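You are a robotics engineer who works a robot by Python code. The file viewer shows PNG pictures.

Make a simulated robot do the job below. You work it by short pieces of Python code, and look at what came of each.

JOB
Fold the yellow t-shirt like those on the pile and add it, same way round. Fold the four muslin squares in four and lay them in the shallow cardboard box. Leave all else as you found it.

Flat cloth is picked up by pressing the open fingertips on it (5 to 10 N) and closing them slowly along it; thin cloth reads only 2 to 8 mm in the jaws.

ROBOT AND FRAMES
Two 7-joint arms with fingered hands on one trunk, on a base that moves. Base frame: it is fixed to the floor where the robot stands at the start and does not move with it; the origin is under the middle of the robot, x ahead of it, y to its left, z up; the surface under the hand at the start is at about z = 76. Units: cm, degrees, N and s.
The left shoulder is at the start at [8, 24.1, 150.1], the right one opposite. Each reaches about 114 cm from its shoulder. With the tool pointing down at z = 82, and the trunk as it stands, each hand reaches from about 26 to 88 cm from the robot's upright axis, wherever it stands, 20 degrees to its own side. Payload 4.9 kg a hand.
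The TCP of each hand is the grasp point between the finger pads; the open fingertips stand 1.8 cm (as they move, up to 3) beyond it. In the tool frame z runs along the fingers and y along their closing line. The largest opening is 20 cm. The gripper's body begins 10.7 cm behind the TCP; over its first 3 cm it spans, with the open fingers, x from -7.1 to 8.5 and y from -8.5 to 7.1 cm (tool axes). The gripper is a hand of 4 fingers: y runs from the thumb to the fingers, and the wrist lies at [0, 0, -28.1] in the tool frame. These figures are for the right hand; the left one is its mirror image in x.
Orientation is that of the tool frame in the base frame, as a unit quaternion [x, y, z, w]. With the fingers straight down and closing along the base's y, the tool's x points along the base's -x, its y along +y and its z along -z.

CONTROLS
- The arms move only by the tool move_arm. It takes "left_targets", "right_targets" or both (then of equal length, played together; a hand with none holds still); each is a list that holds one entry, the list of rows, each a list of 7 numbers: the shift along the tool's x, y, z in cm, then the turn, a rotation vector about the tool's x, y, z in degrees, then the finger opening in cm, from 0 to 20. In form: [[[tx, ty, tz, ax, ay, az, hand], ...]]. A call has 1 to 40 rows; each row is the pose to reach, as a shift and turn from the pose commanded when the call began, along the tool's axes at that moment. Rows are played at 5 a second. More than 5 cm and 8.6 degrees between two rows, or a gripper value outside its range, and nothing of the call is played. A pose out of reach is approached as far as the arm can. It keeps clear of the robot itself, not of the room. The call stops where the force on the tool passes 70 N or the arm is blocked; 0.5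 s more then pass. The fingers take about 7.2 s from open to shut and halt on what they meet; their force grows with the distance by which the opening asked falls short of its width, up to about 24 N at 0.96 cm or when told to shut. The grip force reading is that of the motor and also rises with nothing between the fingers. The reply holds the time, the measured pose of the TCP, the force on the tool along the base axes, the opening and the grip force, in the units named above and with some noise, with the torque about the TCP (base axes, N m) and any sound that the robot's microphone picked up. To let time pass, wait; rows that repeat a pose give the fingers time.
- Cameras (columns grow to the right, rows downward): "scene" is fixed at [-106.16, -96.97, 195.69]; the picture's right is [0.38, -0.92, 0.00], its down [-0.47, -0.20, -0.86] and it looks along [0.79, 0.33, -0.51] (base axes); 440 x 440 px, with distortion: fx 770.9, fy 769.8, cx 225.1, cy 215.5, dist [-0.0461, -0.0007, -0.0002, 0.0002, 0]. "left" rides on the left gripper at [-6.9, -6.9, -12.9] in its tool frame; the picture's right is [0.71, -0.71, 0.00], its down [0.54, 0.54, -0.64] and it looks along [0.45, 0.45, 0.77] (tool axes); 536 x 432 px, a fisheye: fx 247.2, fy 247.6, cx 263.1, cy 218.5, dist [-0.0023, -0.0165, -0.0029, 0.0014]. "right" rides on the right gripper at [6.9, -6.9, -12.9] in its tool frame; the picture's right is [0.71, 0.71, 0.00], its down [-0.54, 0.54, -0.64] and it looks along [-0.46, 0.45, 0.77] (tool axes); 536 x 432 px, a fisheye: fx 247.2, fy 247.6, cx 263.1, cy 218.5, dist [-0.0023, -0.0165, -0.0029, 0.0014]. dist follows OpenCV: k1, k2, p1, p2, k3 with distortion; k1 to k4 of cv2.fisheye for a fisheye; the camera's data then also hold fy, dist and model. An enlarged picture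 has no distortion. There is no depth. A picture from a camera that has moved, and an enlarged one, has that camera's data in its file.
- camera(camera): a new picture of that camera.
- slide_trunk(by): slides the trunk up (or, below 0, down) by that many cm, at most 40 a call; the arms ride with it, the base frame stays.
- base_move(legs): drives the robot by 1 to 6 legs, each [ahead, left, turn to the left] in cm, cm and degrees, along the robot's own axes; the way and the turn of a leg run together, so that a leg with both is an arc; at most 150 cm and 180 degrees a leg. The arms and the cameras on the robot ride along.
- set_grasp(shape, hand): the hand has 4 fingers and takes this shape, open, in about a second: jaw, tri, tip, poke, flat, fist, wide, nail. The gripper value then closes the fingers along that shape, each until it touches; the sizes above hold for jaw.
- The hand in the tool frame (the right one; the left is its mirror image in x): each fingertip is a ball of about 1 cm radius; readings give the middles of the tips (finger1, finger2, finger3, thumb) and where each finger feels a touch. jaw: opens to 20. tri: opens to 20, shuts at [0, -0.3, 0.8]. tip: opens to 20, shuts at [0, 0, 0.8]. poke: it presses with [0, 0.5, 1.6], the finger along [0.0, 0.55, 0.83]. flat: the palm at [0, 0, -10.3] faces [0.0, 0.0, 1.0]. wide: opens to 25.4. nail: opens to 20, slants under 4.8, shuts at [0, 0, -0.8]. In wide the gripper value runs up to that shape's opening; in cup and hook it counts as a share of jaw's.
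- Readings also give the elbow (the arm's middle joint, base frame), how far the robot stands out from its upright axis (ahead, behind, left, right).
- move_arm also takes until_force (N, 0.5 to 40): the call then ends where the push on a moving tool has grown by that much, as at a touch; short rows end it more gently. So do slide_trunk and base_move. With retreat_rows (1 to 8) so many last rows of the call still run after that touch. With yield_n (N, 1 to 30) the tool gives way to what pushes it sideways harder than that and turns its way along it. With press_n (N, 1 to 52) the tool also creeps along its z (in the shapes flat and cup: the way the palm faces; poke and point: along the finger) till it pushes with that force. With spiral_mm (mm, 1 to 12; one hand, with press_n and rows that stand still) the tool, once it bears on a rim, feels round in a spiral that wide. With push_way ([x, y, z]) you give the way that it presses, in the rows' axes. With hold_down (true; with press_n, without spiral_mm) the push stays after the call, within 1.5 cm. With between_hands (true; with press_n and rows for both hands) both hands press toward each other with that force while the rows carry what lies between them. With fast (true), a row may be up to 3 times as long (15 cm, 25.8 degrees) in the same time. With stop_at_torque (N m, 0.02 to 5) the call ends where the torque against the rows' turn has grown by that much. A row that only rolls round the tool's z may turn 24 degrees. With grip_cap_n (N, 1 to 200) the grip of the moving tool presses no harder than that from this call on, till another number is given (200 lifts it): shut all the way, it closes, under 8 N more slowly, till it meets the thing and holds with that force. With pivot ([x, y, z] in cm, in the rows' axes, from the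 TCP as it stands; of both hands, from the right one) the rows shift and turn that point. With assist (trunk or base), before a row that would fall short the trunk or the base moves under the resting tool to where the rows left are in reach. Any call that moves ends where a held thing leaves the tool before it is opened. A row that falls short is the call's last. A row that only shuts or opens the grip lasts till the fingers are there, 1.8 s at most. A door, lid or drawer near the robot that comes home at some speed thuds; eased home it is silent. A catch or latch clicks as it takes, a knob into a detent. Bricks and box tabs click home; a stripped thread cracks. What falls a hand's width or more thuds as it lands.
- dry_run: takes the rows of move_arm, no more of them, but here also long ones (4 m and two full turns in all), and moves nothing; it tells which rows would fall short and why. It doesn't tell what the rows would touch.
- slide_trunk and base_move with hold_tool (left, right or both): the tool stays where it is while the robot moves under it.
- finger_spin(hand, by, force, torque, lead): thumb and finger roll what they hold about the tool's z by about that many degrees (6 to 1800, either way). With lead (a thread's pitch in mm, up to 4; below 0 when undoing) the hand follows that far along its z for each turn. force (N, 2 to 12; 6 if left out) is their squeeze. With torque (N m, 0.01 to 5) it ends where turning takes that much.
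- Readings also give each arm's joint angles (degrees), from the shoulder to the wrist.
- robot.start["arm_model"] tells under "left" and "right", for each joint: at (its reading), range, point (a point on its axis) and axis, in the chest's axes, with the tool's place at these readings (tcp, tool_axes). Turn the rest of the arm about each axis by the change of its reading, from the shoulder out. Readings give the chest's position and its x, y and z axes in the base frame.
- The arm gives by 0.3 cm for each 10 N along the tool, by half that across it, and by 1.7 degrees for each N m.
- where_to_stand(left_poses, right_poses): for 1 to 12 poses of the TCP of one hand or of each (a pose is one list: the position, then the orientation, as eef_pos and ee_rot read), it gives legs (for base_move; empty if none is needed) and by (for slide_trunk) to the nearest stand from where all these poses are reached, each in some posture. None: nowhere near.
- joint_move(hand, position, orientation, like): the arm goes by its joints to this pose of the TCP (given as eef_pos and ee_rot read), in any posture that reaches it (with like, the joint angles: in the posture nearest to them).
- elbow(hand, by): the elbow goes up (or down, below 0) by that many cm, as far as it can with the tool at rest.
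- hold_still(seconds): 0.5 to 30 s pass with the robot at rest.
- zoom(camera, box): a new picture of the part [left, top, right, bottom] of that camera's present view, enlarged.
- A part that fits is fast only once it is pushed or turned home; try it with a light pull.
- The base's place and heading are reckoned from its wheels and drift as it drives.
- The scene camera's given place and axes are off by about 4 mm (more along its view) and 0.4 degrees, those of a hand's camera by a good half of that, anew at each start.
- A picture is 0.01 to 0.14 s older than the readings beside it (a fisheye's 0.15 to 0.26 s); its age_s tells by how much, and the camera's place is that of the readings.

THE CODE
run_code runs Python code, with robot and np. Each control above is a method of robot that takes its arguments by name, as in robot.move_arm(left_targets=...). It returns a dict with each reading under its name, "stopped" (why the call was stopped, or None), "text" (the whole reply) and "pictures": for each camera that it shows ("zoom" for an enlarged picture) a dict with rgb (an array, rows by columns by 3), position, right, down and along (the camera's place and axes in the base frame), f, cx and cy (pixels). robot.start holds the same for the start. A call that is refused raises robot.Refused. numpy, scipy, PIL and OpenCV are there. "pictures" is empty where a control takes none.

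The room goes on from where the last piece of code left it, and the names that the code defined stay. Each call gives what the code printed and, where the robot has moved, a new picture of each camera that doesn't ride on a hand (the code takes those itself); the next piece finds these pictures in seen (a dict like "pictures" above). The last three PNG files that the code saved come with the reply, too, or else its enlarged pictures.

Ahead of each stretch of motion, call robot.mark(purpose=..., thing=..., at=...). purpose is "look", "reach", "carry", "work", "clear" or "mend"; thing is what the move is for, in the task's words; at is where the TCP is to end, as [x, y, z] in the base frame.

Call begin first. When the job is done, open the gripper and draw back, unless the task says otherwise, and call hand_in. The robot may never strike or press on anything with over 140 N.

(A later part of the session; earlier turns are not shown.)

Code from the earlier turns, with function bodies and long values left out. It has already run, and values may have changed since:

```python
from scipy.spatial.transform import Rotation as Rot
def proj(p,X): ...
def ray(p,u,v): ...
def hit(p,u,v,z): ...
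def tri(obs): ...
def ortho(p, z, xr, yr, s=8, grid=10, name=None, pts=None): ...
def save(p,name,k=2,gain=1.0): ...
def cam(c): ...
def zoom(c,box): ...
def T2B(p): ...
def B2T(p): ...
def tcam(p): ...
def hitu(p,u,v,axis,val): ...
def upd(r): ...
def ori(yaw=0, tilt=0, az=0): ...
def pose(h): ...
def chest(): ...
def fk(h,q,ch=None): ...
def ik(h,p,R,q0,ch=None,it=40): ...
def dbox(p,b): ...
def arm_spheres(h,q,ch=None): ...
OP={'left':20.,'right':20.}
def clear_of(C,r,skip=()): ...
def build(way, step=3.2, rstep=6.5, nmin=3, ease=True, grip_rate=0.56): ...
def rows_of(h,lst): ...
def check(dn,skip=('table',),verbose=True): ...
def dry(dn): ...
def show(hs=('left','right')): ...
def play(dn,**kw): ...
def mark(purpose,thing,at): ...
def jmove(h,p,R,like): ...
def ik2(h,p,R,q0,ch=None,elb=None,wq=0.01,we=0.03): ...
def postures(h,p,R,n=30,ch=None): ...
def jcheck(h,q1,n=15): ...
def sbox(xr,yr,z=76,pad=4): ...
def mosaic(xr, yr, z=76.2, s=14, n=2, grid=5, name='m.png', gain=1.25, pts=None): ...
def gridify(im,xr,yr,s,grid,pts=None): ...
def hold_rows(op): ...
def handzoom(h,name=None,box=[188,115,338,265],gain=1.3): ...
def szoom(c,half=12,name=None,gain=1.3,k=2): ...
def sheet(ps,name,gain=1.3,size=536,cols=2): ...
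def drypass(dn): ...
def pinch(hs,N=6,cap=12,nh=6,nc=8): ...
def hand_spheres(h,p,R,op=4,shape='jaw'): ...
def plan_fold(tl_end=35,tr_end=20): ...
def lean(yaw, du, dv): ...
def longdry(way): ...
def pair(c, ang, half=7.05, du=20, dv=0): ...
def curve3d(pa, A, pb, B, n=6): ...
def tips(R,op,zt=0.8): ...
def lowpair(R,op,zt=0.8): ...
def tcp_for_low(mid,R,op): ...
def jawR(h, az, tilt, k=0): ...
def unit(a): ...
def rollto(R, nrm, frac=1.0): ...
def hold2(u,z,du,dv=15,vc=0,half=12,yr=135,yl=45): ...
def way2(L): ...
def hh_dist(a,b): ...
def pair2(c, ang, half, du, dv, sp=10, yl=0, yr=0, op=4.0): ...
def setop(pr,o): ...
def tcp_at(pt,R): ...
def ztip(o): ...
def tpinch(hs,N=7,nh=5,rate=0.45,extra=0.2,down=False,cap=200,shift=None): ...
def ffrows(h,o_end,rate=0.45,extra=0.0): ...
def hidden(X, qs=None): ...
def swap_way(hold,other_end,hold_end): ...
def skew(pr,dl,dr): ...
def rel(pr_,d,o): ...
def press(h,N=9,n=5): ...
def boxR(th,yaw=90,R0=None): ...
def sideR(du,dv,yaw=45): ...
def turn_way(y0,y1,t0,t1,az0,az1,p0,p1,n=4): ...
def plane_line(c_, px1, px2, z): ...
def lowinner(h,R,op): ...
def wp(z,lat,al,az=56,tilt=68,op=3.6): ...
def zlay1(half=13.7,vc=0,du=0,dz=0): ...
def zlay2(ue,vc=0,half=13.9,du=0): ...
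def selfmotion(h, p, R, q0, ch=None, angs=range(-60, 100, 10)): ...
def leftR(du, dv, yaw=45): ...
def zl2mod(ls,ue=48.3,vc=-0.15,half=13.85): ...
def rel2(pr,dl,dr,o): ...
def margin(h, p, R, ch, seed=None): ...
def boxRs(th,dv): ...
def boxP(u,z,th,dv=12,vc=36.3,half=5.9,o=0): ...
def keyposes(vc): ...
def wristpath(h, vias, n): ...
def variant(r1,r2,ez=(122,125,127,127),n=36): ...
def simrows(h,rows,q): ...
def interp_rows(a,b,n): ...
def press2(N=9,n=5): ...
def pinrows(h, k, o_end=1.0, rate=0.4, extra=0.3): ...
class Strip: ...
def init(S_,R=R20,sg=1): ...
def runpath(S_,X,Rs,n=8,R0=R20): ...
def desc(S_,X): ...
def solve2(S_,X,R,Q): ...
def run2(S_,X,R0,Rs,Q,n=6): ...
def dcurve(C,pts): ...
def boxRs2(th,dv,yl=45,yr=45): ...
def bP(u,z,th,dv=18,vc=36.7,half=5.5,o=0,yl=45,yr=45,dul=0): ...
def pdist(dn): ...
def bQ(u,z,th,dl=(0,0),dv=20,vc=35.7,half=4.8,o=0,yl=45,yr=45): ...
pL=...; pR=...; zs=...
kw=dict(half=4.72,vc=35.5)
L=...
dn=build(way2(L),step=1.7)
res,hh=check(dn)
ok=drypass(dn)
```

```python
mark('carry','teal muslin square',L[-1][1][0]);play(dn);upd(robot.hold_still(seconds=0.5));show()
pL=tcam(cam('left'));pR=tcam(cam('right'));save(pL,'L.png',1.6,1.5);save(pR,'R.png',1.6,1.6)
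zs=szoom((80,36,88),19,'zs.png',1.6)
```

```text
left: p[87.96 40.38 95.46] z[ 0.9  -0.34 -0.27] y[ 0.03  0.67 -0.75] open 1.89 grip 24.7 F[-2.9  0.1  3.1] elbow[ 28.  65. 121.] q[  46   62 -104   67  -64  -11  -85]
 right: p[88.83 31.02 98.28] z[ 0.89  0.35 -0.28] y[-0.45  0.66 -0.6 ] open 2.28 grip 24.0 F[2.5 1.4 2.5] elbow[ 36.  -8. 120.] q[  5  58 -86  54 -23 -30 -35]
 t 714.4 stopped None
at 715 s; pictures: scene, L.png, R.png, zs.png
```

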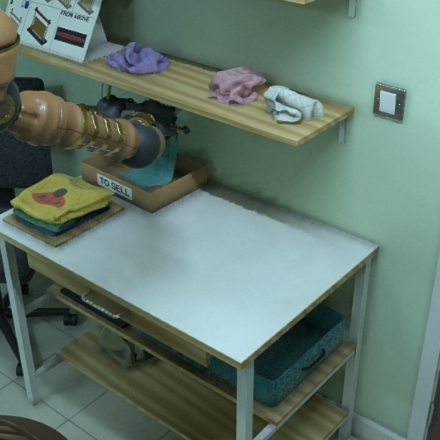

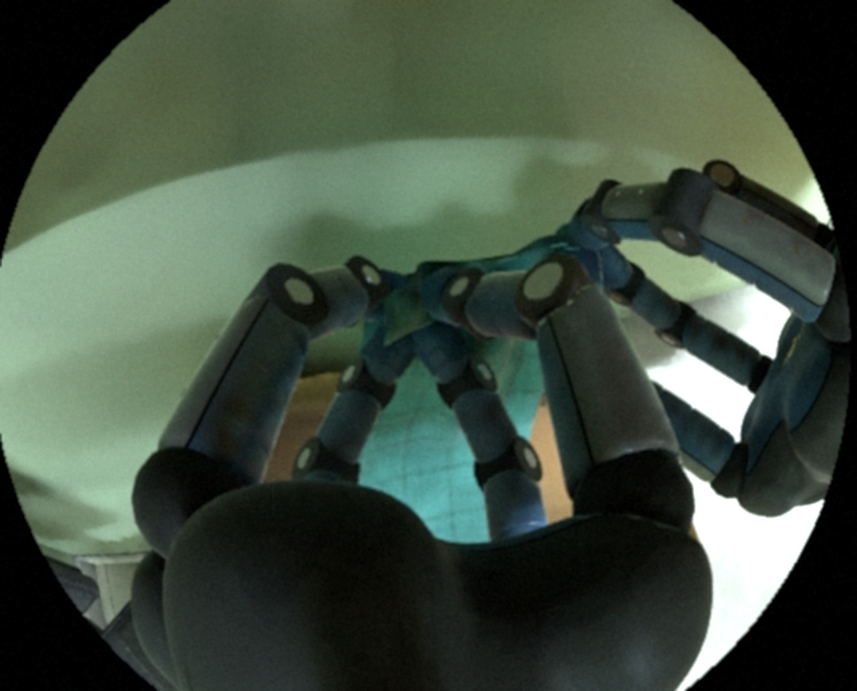

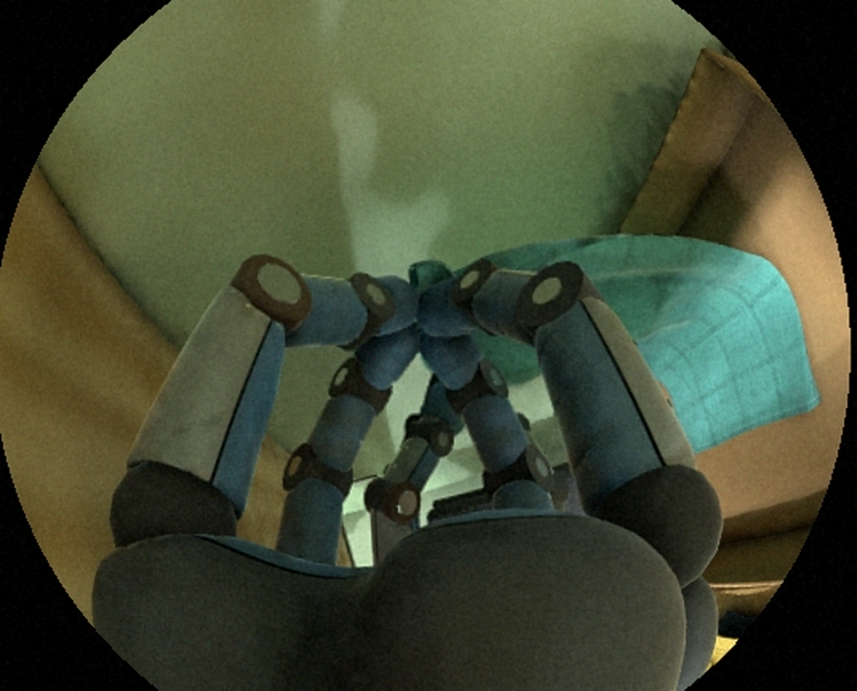

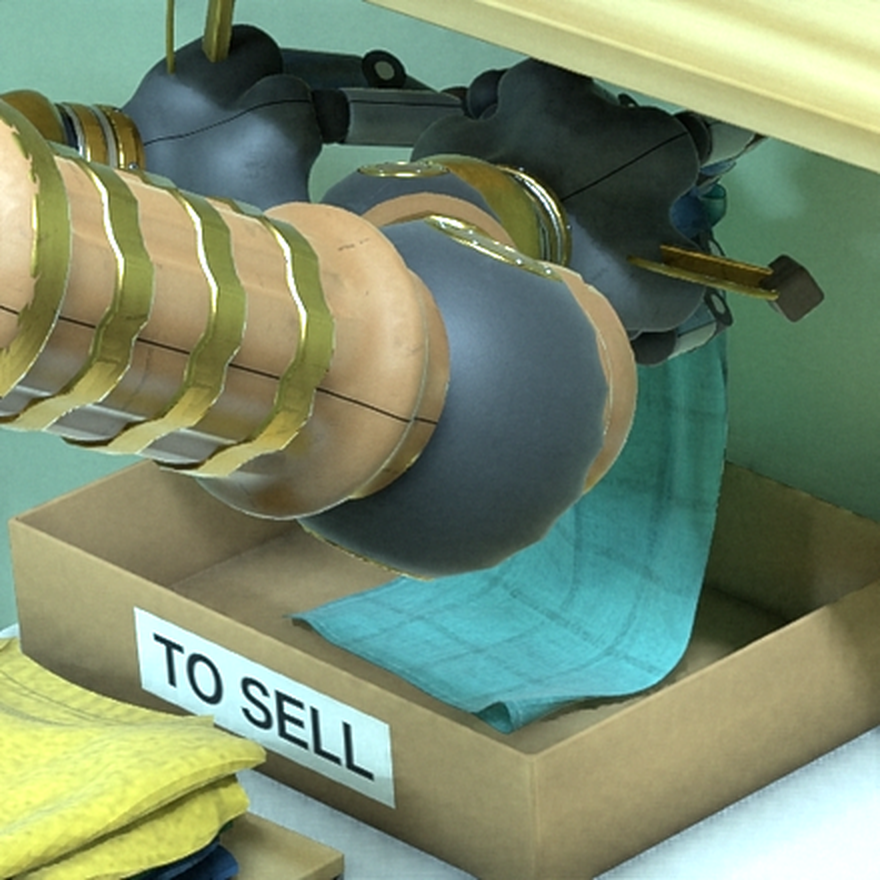

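```python
print(tri([(zs,497/2,708/2),(pR,820/1.6,402/1.6)]))
for z in (76.6,77.2): print(z,hit(zs,290/2,617/2,z).round(1),hit(zs,505/2,730/2,z).round(1),hit(pR,815/1.6,410/1.6,z).round(1),hit(pR,695/1.6,452/1.6,z).round(1),hit(zs,640/2,692/2,z+0.5).round(1))
```

```text
(array([77.38, 30.73, 77.8 ]), [0.3, 0.3])
76.6 [79.3 45.9 76.6] [77.8 31.1 76.6] [77.1 31.7 76.6] [79.  45.2 76.6] [83.3 28.2 77.1]
77.2 [78.6 45.  77.2] [77.  30.3 77.2] [77.2 31.4 77.2] [79.  44.5 77.2] [82.5 27.4 77.7]
at 715 s; pictures: none, as the robot has not moved
```

```python
L=[bQ(89.3,94.3,66,(-0.3,-3.0),half=4.72,vc=35.5),bQ(87.5,90,58,(1.2,-2.8),half=4.72,vc=35.6),bQ(83.8,85.3,50,(3.0,-1.7),half=4.65,vc=36.0),bQ(79.3,81.0,42,(4.0,-0.3),half=4.55,vc=36.4)]
dn=build(way2(L),step=1.7);res,hh=check(dn);print(pdist(dn));ok=drypass(dn);print(ok)
for h,a in zip(('left','right'),L[-1]):
    print(h,(a[0]+tips(a[1],2)).round(1)[:,2]-1,(a[0]+tips(a[1],4.5)).round(1)[:,2]-1)
```

```text
check left hand (2.3, 'boxL', 14) arm (4.3, 'chair', 0) ikerr 0 q [  32.   72. -128.   53.  -43.    5.  -67.]
 check right hand (0.7, 'boxF', 14) arm (5.1, 'shelf', 0) ikerr 0 q [   0.   62. -103.   47.   32.  -26.  -55.]
 rows 15 hand-hand (2.9, 13)
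[9.5 9.5 9.5 9.5 9.5 9.5 9.5 9.5 9.5 9.5 9.6 9.6 9.6 9.6 9.6]
True
left [78.6 77.8 79.7 80.4] [78.2 77.  80.1 81.3]
right [78.1 78.9 80.7 80. ] [77.3 78.5 81.6 80.4]
at 715 s; pictures: scene
```

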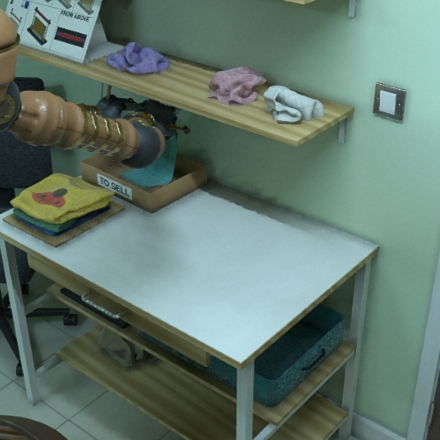

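```python
def clr(h,p,R,o):
    C,r=hand_spheres(h,np.array(p,float),R,o);return clear_of(C,r,('table',))
for th in (32,36,40):
    for z in (81,81.6,82.2):
        a=bQ(79.3,z,th,(4.0,-0.6),half=4.55,vc=36.4)
        q,e=ik('right',a[1][0],a[1][1],[0,62,-103,47,32,-26,-55]);A,ra=arm_spheres('right',q)
        ql,el=ik('left',a[0][0],a[0][1],[32,72,-128,53,-43,5,-67]);Al,ral=arm_spheres('left',ql)
        print(th,z,clr('right',a[1][0],a[1][1],2.3),clr('right',a[1][0],a[1][1],4.5),clr('left',a[0][0],a[0][1],4.5),clear_of(A,ra),clear_of(Al,ral),round(e,1),round(el,1),hh_dist((*a[0][:2],4.5),(*a[1][:2],4.5)))
```

```text
32 81 (1.9, 'boxF') (1.6, 'boxF') (3.0, 'boxL') (6.3, 'shelf') (4.2, 'shelf') 0.0 0.0 1.7
32 81.6 (2.0, 'boxF') (1.7, 'boxF') (3.1, 'boxL') (5.8, 'shelf') (3.8, 'shelf') 0.0 0.0 1.7
32 82.2 (2.2, 'boxF') (1.9, 'boxF') (3.2, 'boxL') (5.4, 'shelf') (3.4, 'shelf') 0.0 0.0 1.7
36 81 (1.6, 'boxF') (1.5, 'boxF') (2.9, 'boxL') (7.9, 'shelf') (5.9, 'shelf') 0.0 0.0 1.6
36 81.6 (1.7, 'boxF') (1.5, 'boxF') (3.0, 'boxL') (7.5, 'shelf') (5.4, 'shelf') 0.0 0.0 1.6
36 82.2 (1.9, 'boxF') (1.6, 'boxF') (3.1, 'boxL') (7.1, 'shelf') (5.0, 'shelf') 0.0 0.0 1.6
40 81 (0.9, 'boxF') (0.8, 'boxF') (2.4, 'boxL') (9.7, 'shelf') (5.4, 'chair') 0.0 0.0 1.6
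40 81.6 (1.4, 'boxF') (1.3, 'boxF') (2.8, 'boxL') (9.3, 'shelf') (5.7, 'chair') 0.0 0.0 1.6
40 82.2 (1.6, 'boxF') (1.4, 'boxF') (3.0, 'boxL') (8.9, 'shelf') (5.8, 'chair') 0.0 0.0 1.6
at 715 s; pictures: none, as the robot has not moved
```

```python
L=[bQ(89.3,94.3,66,(-0.3,-3.0),half=4.72,vc=35.5),bQ(87.5,90,57,(1.2,-2.8),half=4.72,vc=35.6),bQ(83.8,85.3,47,(3.0,-1.7),half=4.65,vc=36.0),bQ(79.4,81.0,37,(4.0,-0.3),half=4.55,vc=36.4)]
dn=build(way2(L),step=1.5);res,hh=check(dn)
if res['right'][0][0]>1 and drypass(dn):
    mark('work','teal muslin square',L[-1][1][0]);play(dn);upd(robot.hold_still(seconds=0.5));show()
    pL=tcam(cam('left'));pR=tcam(cam('right'));save(pL,'L.png',1.6,1.5);save(pR,'R.png',1.6,1.6)
    zs=szoom((82,36,80),15,'zs.png',1.7)
```

```text
check left hand (3.0, 'boxL', 15) arm (4.3, 'chair', 0) ikerr 0 q [  30.   74. -129.   50.  -41.   11.  -64.]
 check right hand (1.6, 'boxF', 16) arm (5.1, 'shelf', 0) ikerr 0 q [  -1.   64. -106.   44.   50.  -25.  -66.]
 rows 17 hand-hand (2.9, 13)
 left: p[83.22 40.88 80.64] z[ 0.57 -0.35 -0.75] y[-0.42  0.66 -0.62] open 1.86 grip 23.8 F[-5.7 -2.8  1.2] elbow[ 35.  59. 128.] q[  31   74 -129   52  -44   10  -61]
 right: p[79.79 31.79 80.95] z[ 0.57  0.34 -0.75] y[-0.71  0.67 -0.24] open 2.22 grip 24.0 F[4.7 3.7 1.5] elbow[ 37.  -4. 122.] q[  -2   64 -105   44   47  -26  -64]
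 t 718.8 stopped None
at 719 s; pictures: scene, L.png, R.png, zs.png
```

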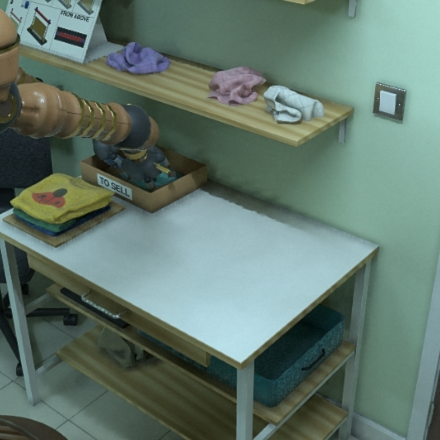

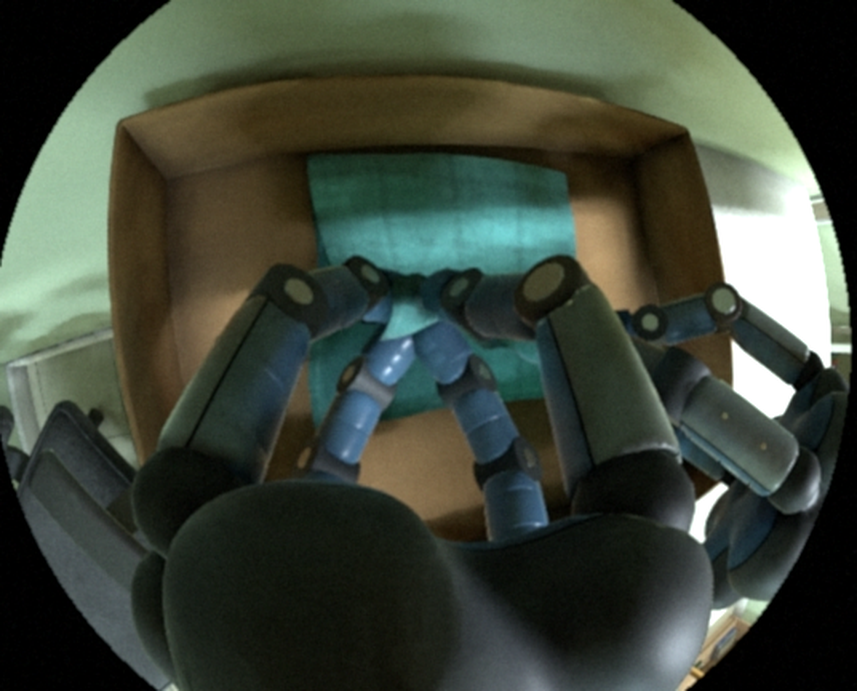

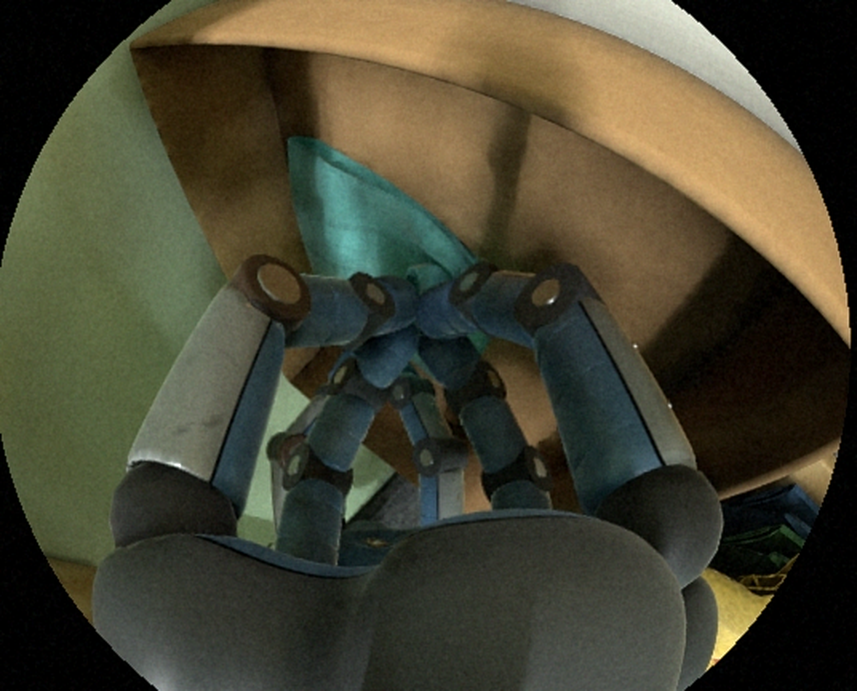

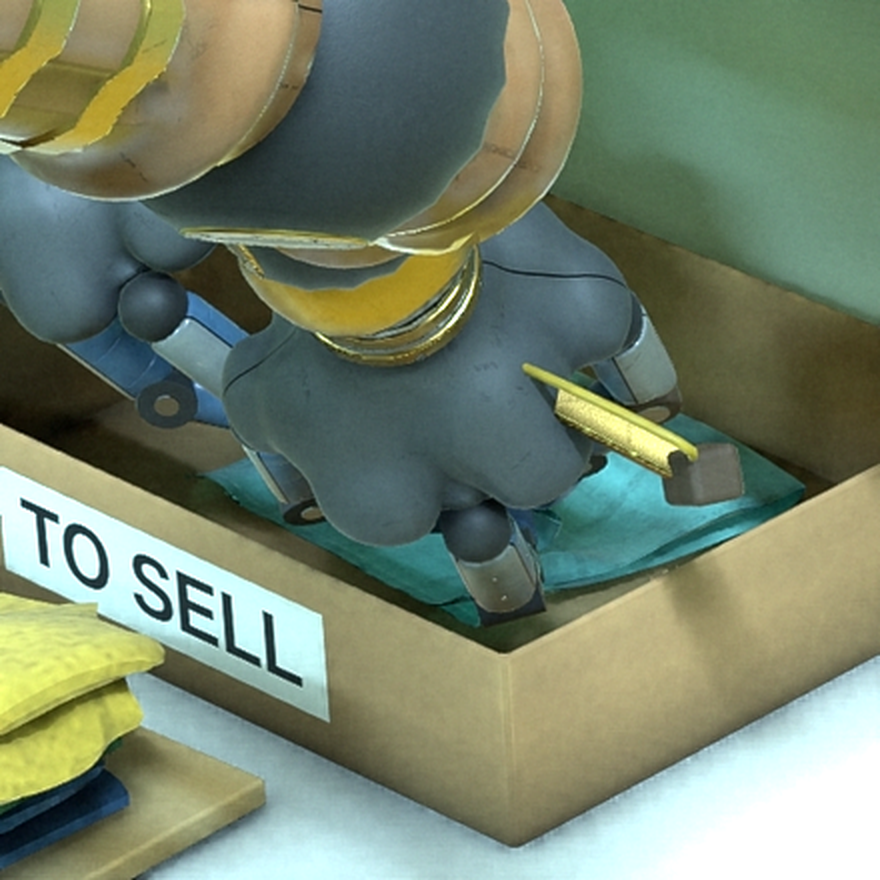

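```python
for nm,uv,z in [('foldL',(308,157),78),('foldM',(430,153),78),('foldR',(567,173),78),('tailL',(318,440),76.8),('tailM',(415,414),76.8),('tailR',(530,398),76.8),('hemL',(309,350),76.8)]: print(nm,hit(pL,uv[0]/1.6,uv[1]/1.6,z).round(1))
print(tri([(pL,567/1.6,173/1.6),(pR,288/1.6,140/1.6)]))
zl=handzoom('left','zl.png',box=[170,80,380,290],gain=2.0)
zr=handzoom('right','zr.png',box=[160,70,340,250],gain=2.3)
```

```text
foldL [92.7 43.9 78. ]
foldM [92.1 37.6 78. ]
foldR [90.7 28.9 78. ]
tailL [78.9 46.1 76.8]
tailM [79.  41.  76.8]
tailR [78.  34.2 76.8]
hemL [83.4 45.5 76.8]
(array([91.12, 28.19, 77.34]), [0.16, 0.16])
at 719 s; pictures: zl.png, zr.png
```

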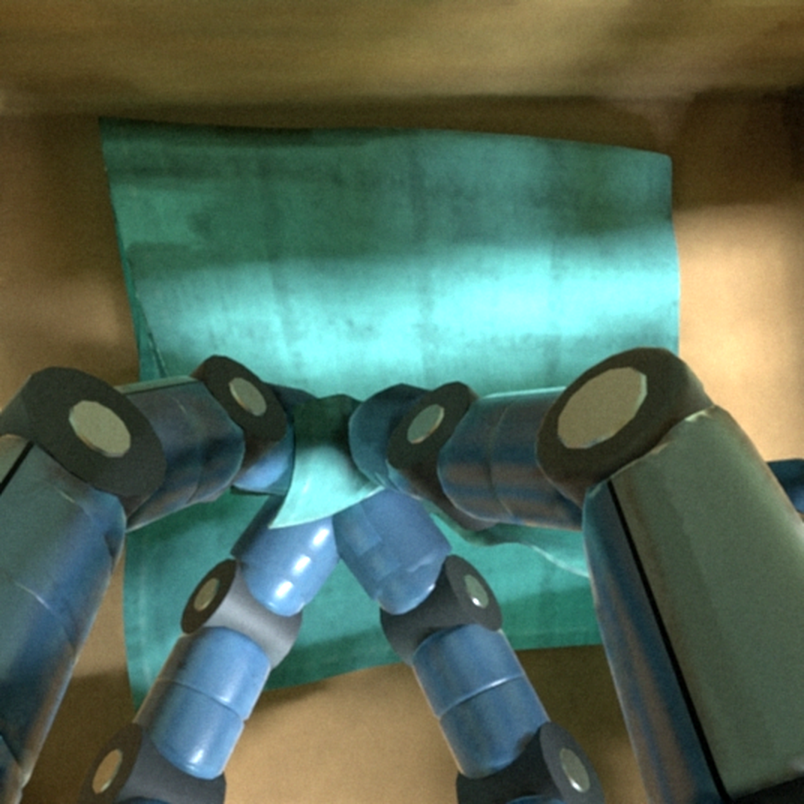

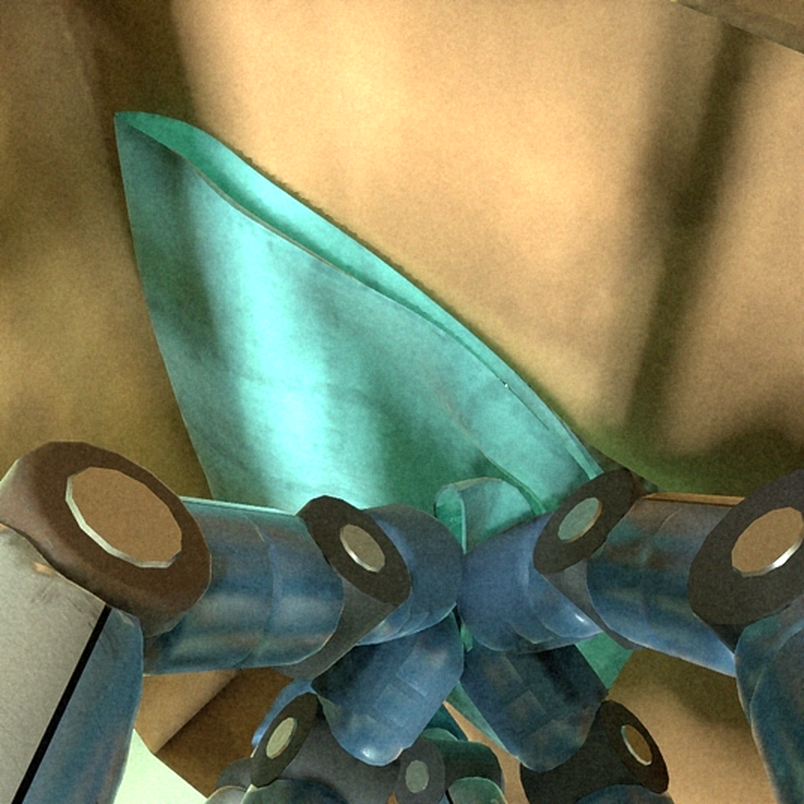

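```python
a=L[-1]
def relq(a,dl,dr,o,th=None,dv=20):
    Rl,Rr=(a[0][1],a[1][1]) if th is None else boxRs2(th,dv)
    return ((a[0][0]+np.array(dl),Rl,o),(a[1][0]+np.array(dr),Rr,o))
OP['left']=0;OP['right']=0
dn={'left':[],'right':[]}
for f,o in [(0,2.4),(0.1,3.0),(0.3,3.5),(0.6,4.0),(1,4.5)]:
    b=relq(a,np.array([-1.0,0.5,0.1])*f,np.array([-0.2,-0.1,0.3])*f,o);dn['left'].append(b[0]);dn['right'].append(b[1])
W=[relq(a,[-3.0,1.2,1.6],[-1.2,-0.5,2.6],4.6),relq(a,[-6,1.5,6],[-4,-1.2,7],4.6,42),relq(a,[-13,2.5,12],[-11,-3,13],4.6,50)]
def build_from(start,way,**kw):
    global pose
    old=pose;oo=dict(OP)
    try:
        pose=lambda h:(np.array(start[h][0],float),start[h][1]) if h in start else old(h)
        for h in start: OP[h]=start[h][2]
        return build(way,**kw)
    finally:
        pose=old;OP.update(oo)
def cat(d1,d2): return {h:d1[h]+d2[h] for h in d1}
def last(dn): return {h:dn[h][-1] for h in dn}
dn=cat(dn,build_from(last(dn),way2(W),step=1.8));res,hh=check(dn)
if res['right'][0][0]>0.9 and hh[0]>1 and drypass(dn):
    mark('clear','teal muslin square',W[-1][1][0]);play(dn);show()
    pL=tcam(cam('left'));pR=tcam(cam('right'));save(pL,'L.png',1.6,1.5);save(pR,'R.png',1.6,1.6)
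    zs=szoom((82,36,80),15,'zs.png',1.7)
```

```text
check left hand (2.0, 'boxL', 6) arm (5.2, 'chair', 5) ikerr 0 q [  42.   96. -146.   97.  -36.  -26.  -64.]
 check right hand (1.1, 'boxF', 5) arm (7.2, 'shelf', 6) ikerr 0 q [  22.   64. -106.   93.    9.  -53.  -42.]
 rows 17 hand-hand (2.0, 3)
 left: p[70.46 43.4  92.84] z[ 0.72 -0.34 -0.61] y[-0.28  0.67 -0.69] open 4.53 grip 0.1 F[-1.9  3.8  0.6] elbow[ 30.  71. 142.] q[  48   92 -139   98  -28  -22  -79]
 right: p[68.3  28.4  94.22] z[ 0.72  0.34 -0.61] y[-0.64  0.66 -0.38] open 4.56 grip 0.0 F[ 1.9 -1.6  1.7] elbow[ 36. -20. 122.] q[  22   64 -106   94   10  -53  -42]
 t 723.3 stopped None
at 723 s; pictures: scene, L.png, R.png, zs.png
```

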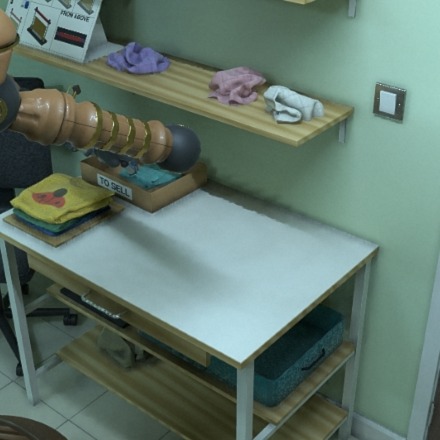

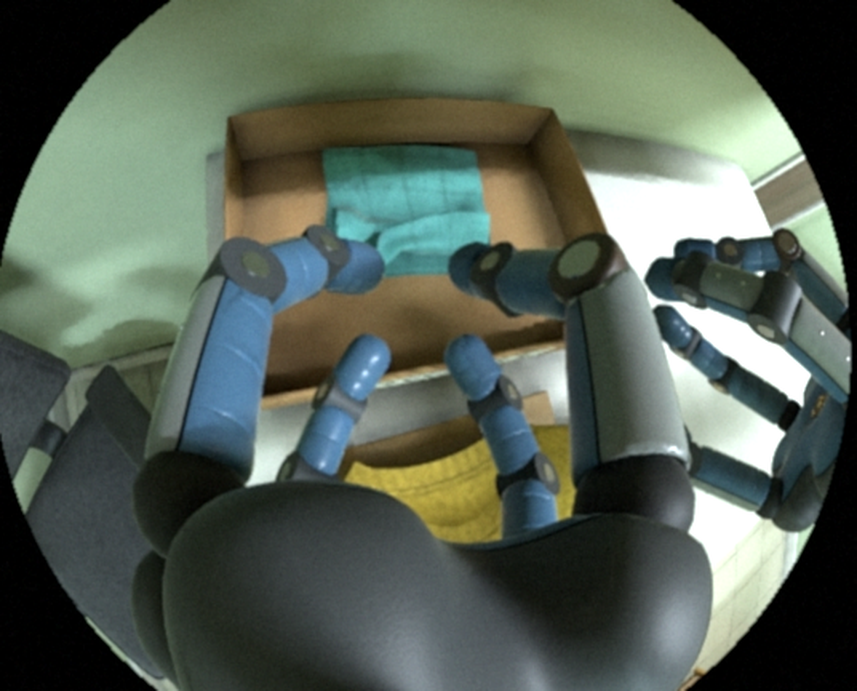

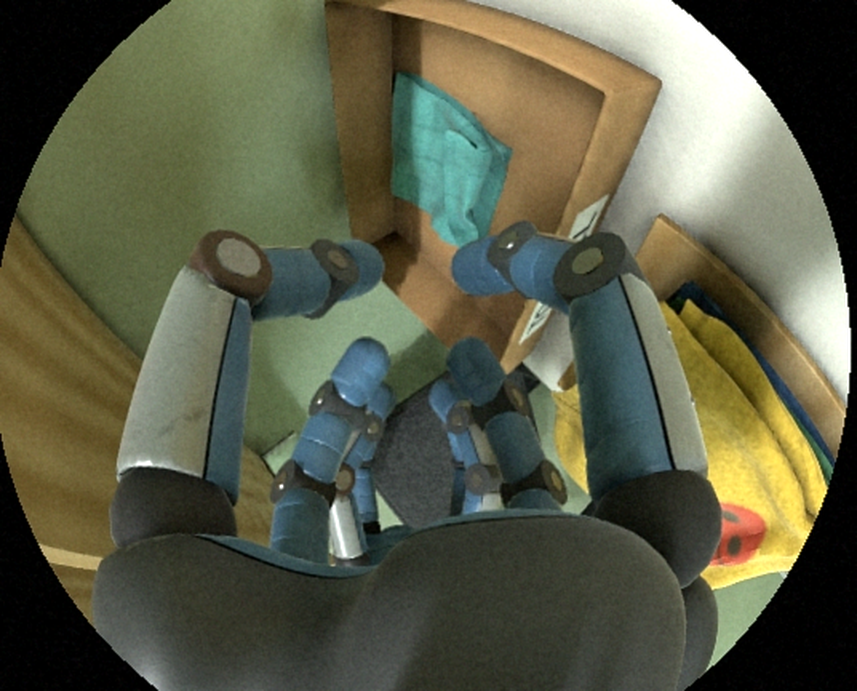

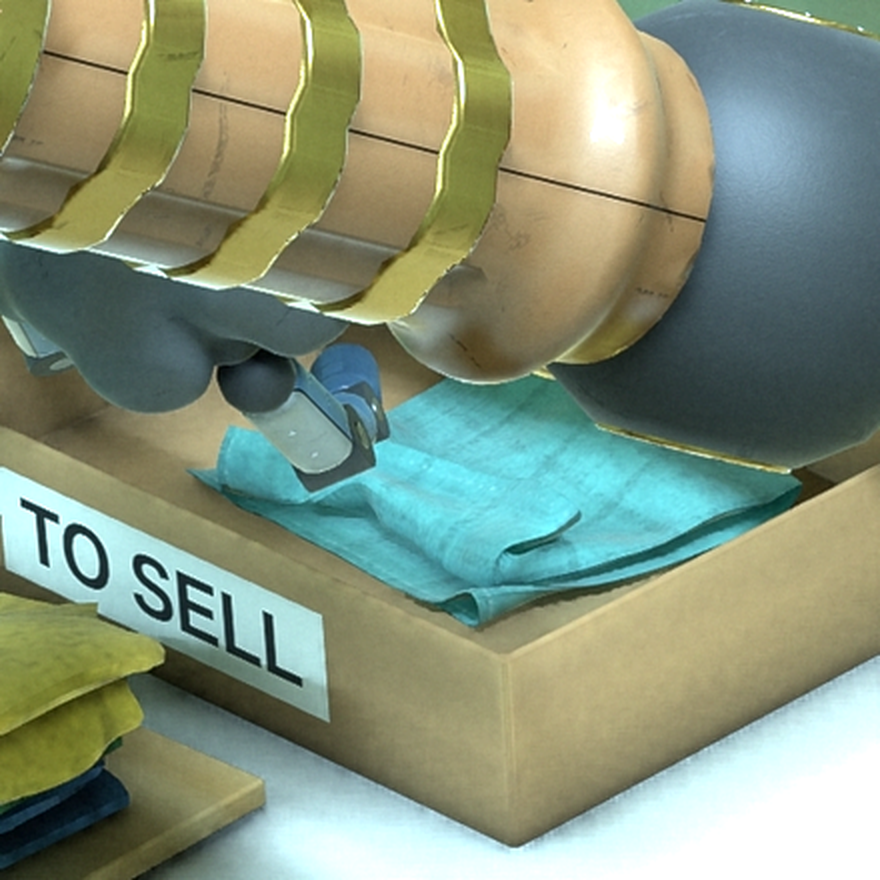

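```python
zl=handzoom('left','zl.png',box=[192,72,317,197],gain=1.7)
zr=handzoom('right','zr.png',box=[222,38,342,158],gain=1.8)
zs=szoom((82,37,78),9,'zs.png',1.7)
```

```text
at 723 s; pictures: zl.png, zr.png, zs.png
```

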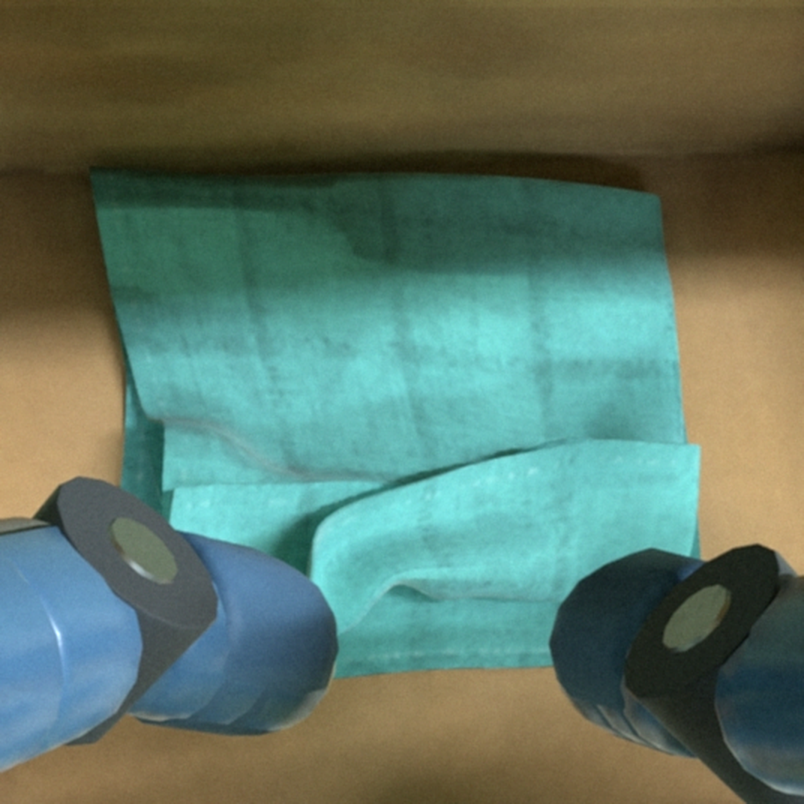

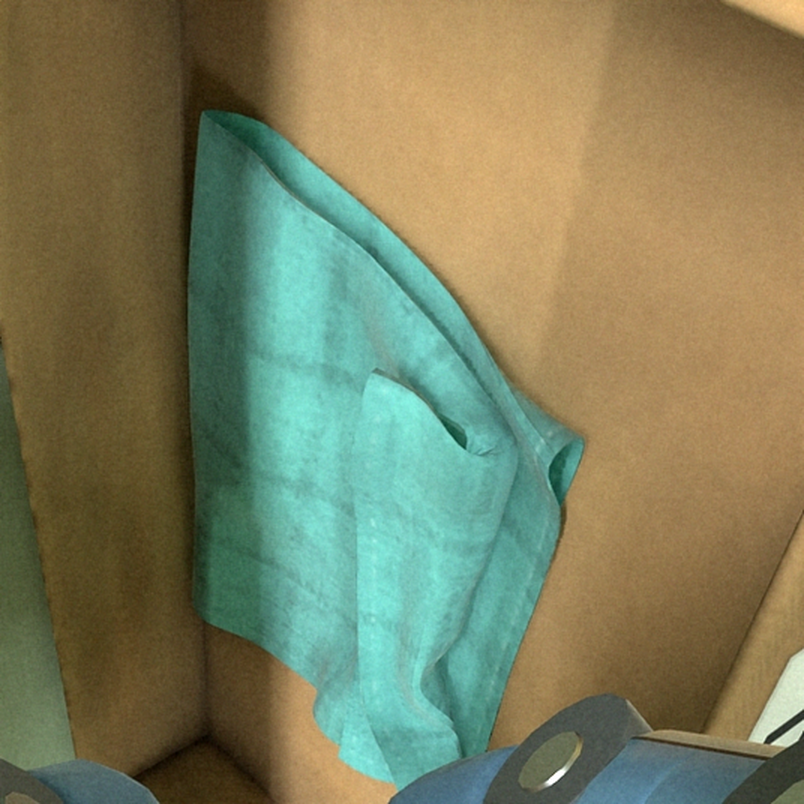

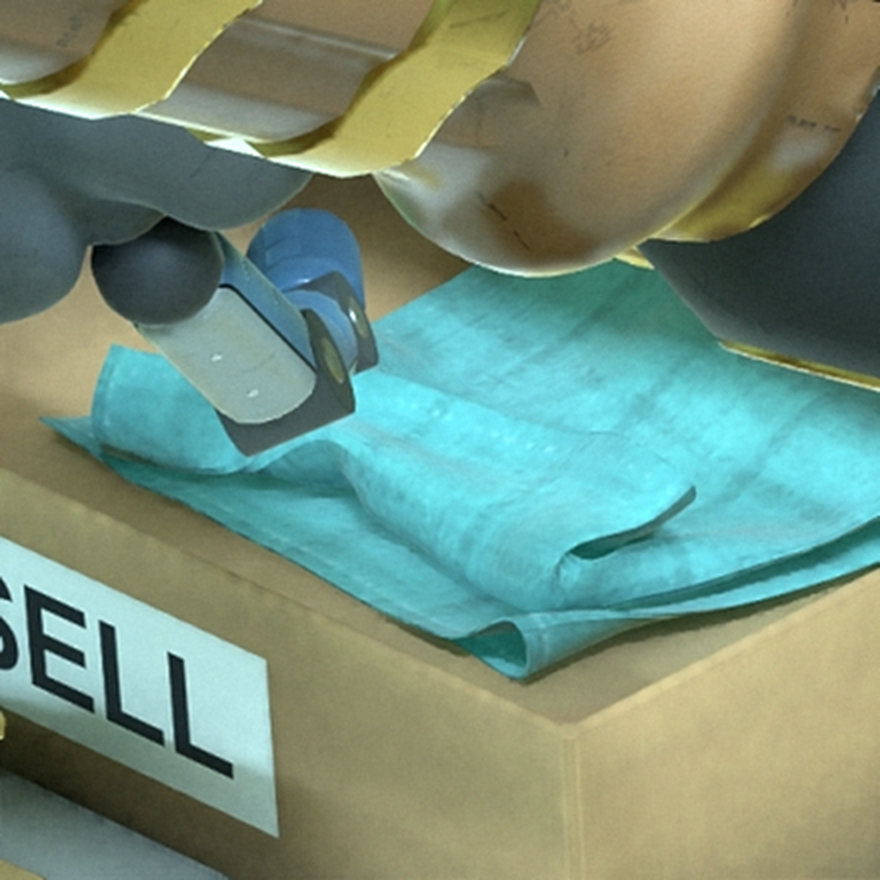

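```python
k=1.5
print('flapR',tri([(zl,698/k,445/k),(zr,372/k,372/k),(zs,695/2,490/2)]))
print('flapL',tri([(zl,175/k,487/k),(zr,338/k,760/k)]))
print('foldR',tri([(zl,659/k,196/k),(zr,203/k,112/k)]),'foldL',tri([(zl,91/k,168/k),(zr,197/k,612/k)]))
print('edge');curve3d(zl,np.array([(698,445),(590,437),(480,458),(380,490),(325,515),(310,580)])/k,zr,np.array([(372,372),(358,430),(358,600),(360,710),(400,785)])/k,7)
print('right side top layer');curve3d(zl,np.array([(660,200),(672,290),(685,440)])/k,zr,np.array([(205,115),(255,160),(300,205),(360,248),(440,330),(510,420)])/k,5)
print('loop R',tri([(zr,512/k,445/k),(zs,560/2,600/2)]),'tail R',tri([(zr,583/k,440/k),(zs,522/2,678/2)]), 'tailL',hit(zs,42/2,417/2,76.8).round(1))
print('left ridge',tri([(zl,162/k,420/k),(zr,315/k,705/k)]))
```

```text
flapR (array([82.42, 30.27, 79.15]), [0.11, 0.11, 0.06])
flapL (array([83.25, 43.76, 78.86]), [0.02, 0.02])
foldR (array([91.05, 27.96, 77.39]), [0.15, 0.15]) foldL (array([92.66, 43.73, 77.8 ]), [0.04, 0.04])
edge
[465. 297.] 22 (array([81.69, 31.03, 80.36]), [0.01, 0.01])
[415. 293.] 32 (array([82.57, 32.5 , 79.46]), [0.01, 0.01])
[365. 297.] 49 (array([82.98, 34.27, 78.93]), [0.01, 0.01])
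[316. 307.] 72 (array([82.88, 36.29, 78.87]), [0.01, 0.01])
[268. 322.] 97 (array([82.41, 38.36, 79.11]), [0.01, 0.01])
[222. 341.] 120 (array([81.8 , 40.32, 79.39]), [0.01, 0.01])
[207. 387.] 142 (array([80.11, 41.32, 79.56]), [0.01, 0.01])
right side top layer
[440. 133.] 5 (array([90.73, 28.09, 77.41]), [0.01, 0.01])
[445. 173.] 27 (array([88.81, 28.45, 77.43]), [0.02, 0.02])
[450. 213.] 49 (array([86.95, 28.82, 77.44]), [0.01, 0.01])
[453. 253.] 70 (array([85.26, 29.11, 77.25]), [0.01, 0.01])
[457. 293.] 93 (array([83.44, 29.53, 77.29]), [0.01, 0.01])
loop R (array([79.35, 31.31, 77.44]), [0.1, 0.1]) tail R (array([78.07, 31.14, 76.26]), [0.04, 0.04]) tailL [79.4 46.3 76.8]
left ridge (array([85.63, 43.52, 77.83]), [0.05, 0.05])
at 723 s; pictures: none, as the robot has not moved
```

```python
zp=szoom((83,37,117),12,'zp.png',1.4);zk=szoom((83,2,117),12,'zk.png',1.4);zw=szoom((83,-17,117),12,'zw.png',1.3)
```

```text
at 723 s; pictures: zp.png, zk.png, zw.png
```

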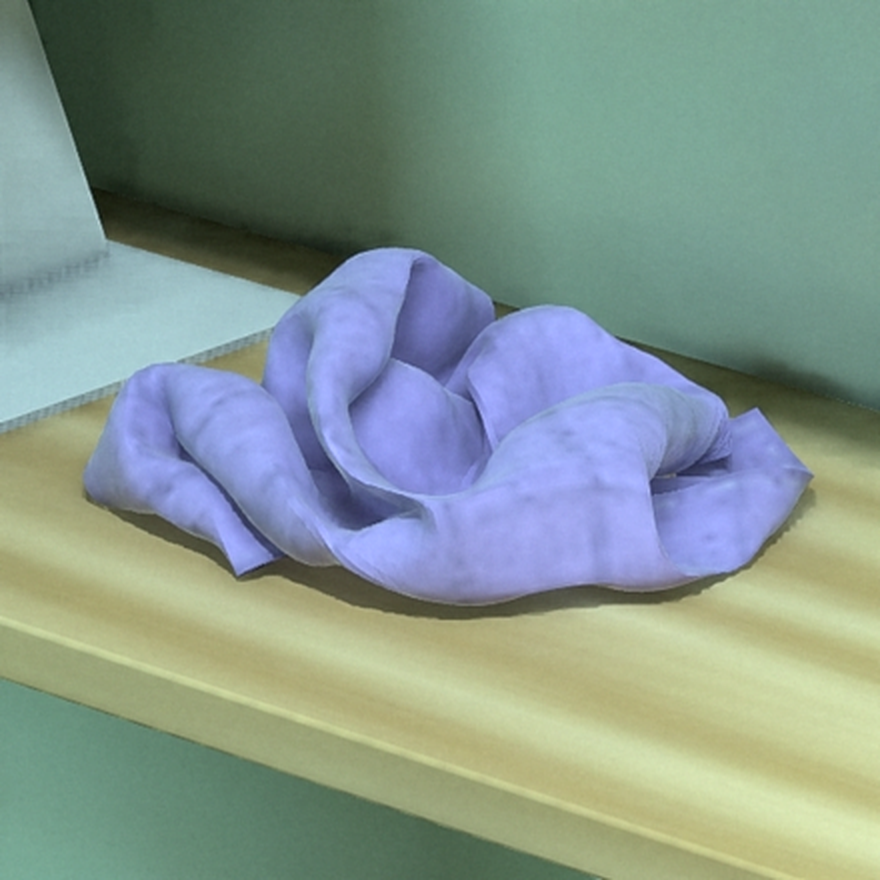

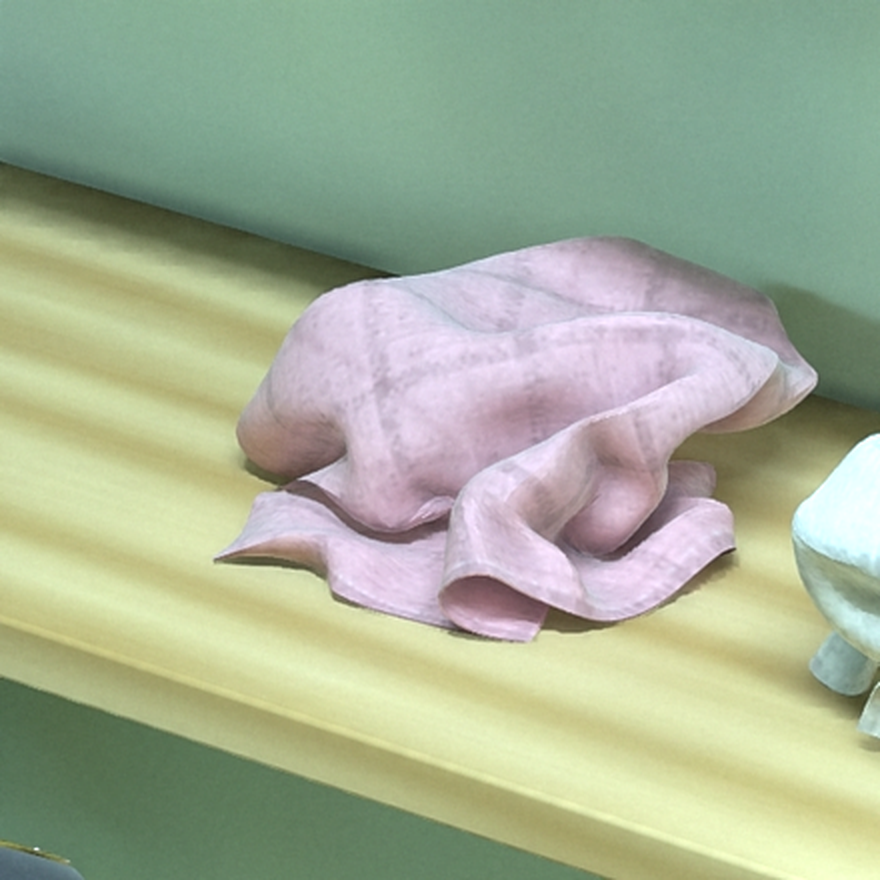

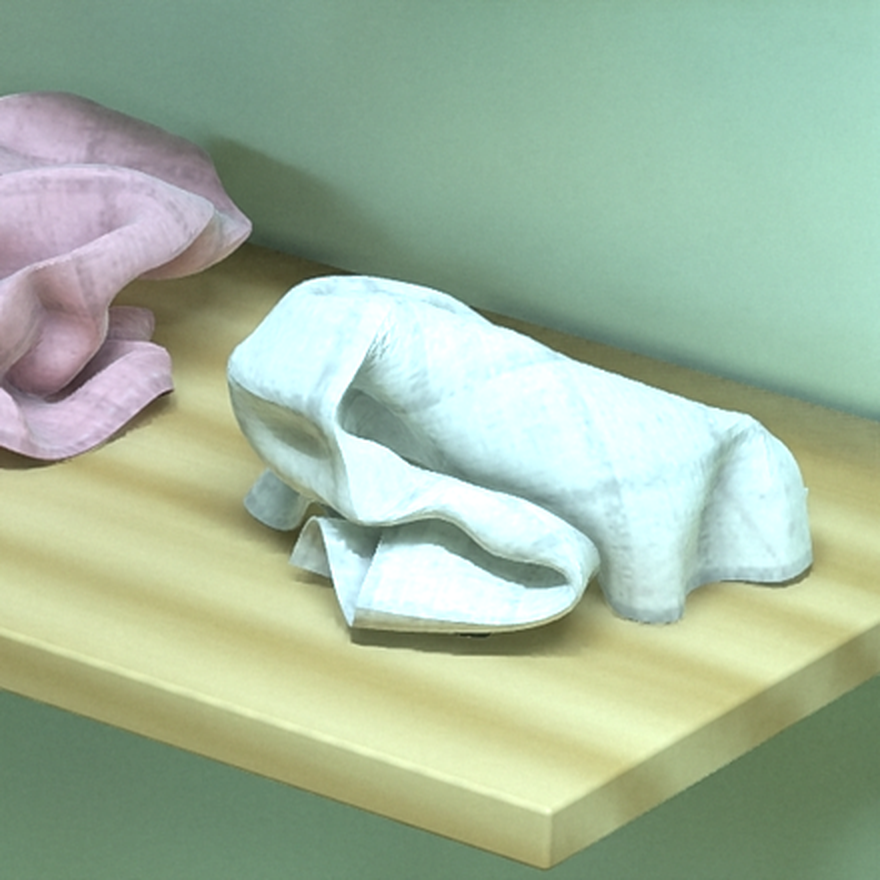

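```python
def boxR1(th,dv=0,y=45): return Rot.from_euler('y',-th,degrees=True)*Rot.from_euler('x',dv,degrees=True)*ori(y,0,0)
Rb=boxR1(35,0);ob=9.0
def at_low(mid,R=Rb,o=ob): return (tcp_for_low(mid,R,o),R,o)
wr=[((70,29,93.5),boxR1(50,15),5.5),((77,33,90.5),boxR1(45,7),7.5),at_low((82.5,36.5,83.5),boxR1(39,0)),at_low((85.2,36.7,81.0)),at_low((85.3,36.7,79.0))]
wl=[((63,47,98),ori(42,52,-20),4.6),((59,48,108),ori(42,52,-18),4.6),((59.5,45,118),ori(42,52,-14),4.6),((62,42.5,122),ori(42,52,-10),4.6),((63,42,122.5),ori(42,52,-10),4.6)]
dn=build({'left':wl,'right':wr},step=3.0);res,hh=check(dn);print(drypass(dn))
d2=build_from(last(dn),{'right':[at_low((80,36.9,78.9)),at_low((77.3,37.2,79.3)),at_low((76,37.2,82.5)),at_low((71,35,90),boxR1(45,5),7)]},step=1.0)
check({'right':dn['right']+d2['right']})
```

```text
check left hand (3.6, 'shelf', 0) arm (7.3, 'chair', 0) ikerr 0.2 q [  59.  123. -117.  130.   26.  -37. -110.]
 check right hand (1.1, 'shelf', 11) arm (2.8, 'shelf', 10) ikerr 9.7 q [ -23.   66. -119.   13.   75.  -35.  -72.]
 rows 15 hand-hand (6.5, 9)
DRY: right hand would fall short: row 11, 12, 13, 14, 15 (row 11: the arm is stretched; short by 1.4 cm and 1.0 degrees; no clear posture reaches the last pose from here; it does with the base 10.0 cm ahead and 0.0 to the left and the trunk moved by -30.0; with assist the robot looks for a place from which the rows are in reach)
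left fingertips at the last pose, as now bent (base frame): [[74.9, 24.0, 123.6], [72.2, 24.7, 120.0], [70.5, 20.6, 120.4], [73.2, 19.8, 124.0]]
right fingertips at the last pose, as now bent (base frame): [[92.8, 8.8, 80.0], [94.1, 13.2, 79.9], [97.7, 12.2, 82.6], [96.4, 7
False
 check right hand (1.1, 'shelf', 11) arm (2.8, 'shelf', 10) ikerr 9.7 q [ -16.   94. -146.   71.   50.  -42.  -10.]
 rows 39 hand-hand (-2.7, 24)
at 723 s; pictures: scene
```

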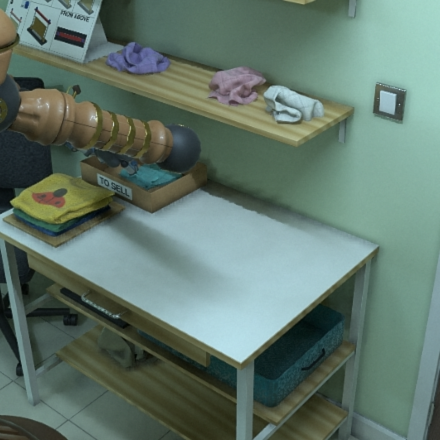

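```python
def seq(*parts):
    # parts: (way,kw); returns the joined dense rows
    dn=None
    for way,kw in parts:
        d=build(way,**kw) if dn is None else build_from(last(dn),way,**kw)
        dn=d if dn is None else cat(dn,d)
    return dn
Rb=boxR1(38,-4);ob=9.0
def at_low(mid,R=Rb,o=ob): return (tcp_for_low(mid,R,o),R,o)
wl=[((71,43,92.5),boxR1(50,-16),5.5),((77,40.5,89.5),boxR1(47,-9),7.5),at_low((82.8,37.2,83.0),boxR1(41,-5)),at_low((85.2,36.8,80.8)),at_low((85.3,36.7,78.95))]
wr=[((62,20,98),boxR1(50,20),4.6),((58,11,108),ori(80,52,15),4.6),((58.5,6,118),ori(100,52,15),4.6),((62,4.5,122),ori(115,52,15),4.6),((63,4,122.5),ori(120,52,15),4.6)]
dn=build({'left':wl,'right':wr},step=3.0);res,hh=check(dn);print(drypass(dn))
print((wl[-1][0]+tips(Rb,ob)).round(1))
d2=build_from(last(dn),{'left':[at_low((80,36.9,78.85)),at_low((77.3,37.2,79.3)),at_low((76,37.2,82.5)),at_low((69,39,90),boxR1(48,-10),6)]},step=1.0)
d2['right']=[dn['right'][-1]]*len(d2['left'])
check(cat(dn,d2));print(drypass(cat(dn,d2)))
```

```text
check left hand (1.1, 'boxB', 17) arm (0.7, 'shelf', 14) ikerr 0 q [  12.   80. -146.   45.   78.  -12. -157.]
 check right hand (7.0, 'pile', 0) arm (18.2, 'shelf', 0) ikerr 0 q [  45.  118. -113.  130.   32.  -48.  -89.]
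 rows 18 hand-hand (8.2, 0)
True
[[85.1 32.8 79.2]
 [85.5 40.6 78.7]
 [91.6 40.6 83.5]
 [91.3 32.8 84. ]]
 check left hand (1.1, 'boxB', 17) arm (0.7, 'shelf', 14) ikerr 0 q [  48.   84. -127.  101.    9.  -37. -121.]
 check right hand (7.0, 'pile', 0) arm (18.2, 'shelf', 0) ikerr 0 q [  45.  118. -113.  130.   32.  -48.  -89.]
 rows 43 hand-hand (8.2, 0)
True
at 723 s; pictures: scene
```

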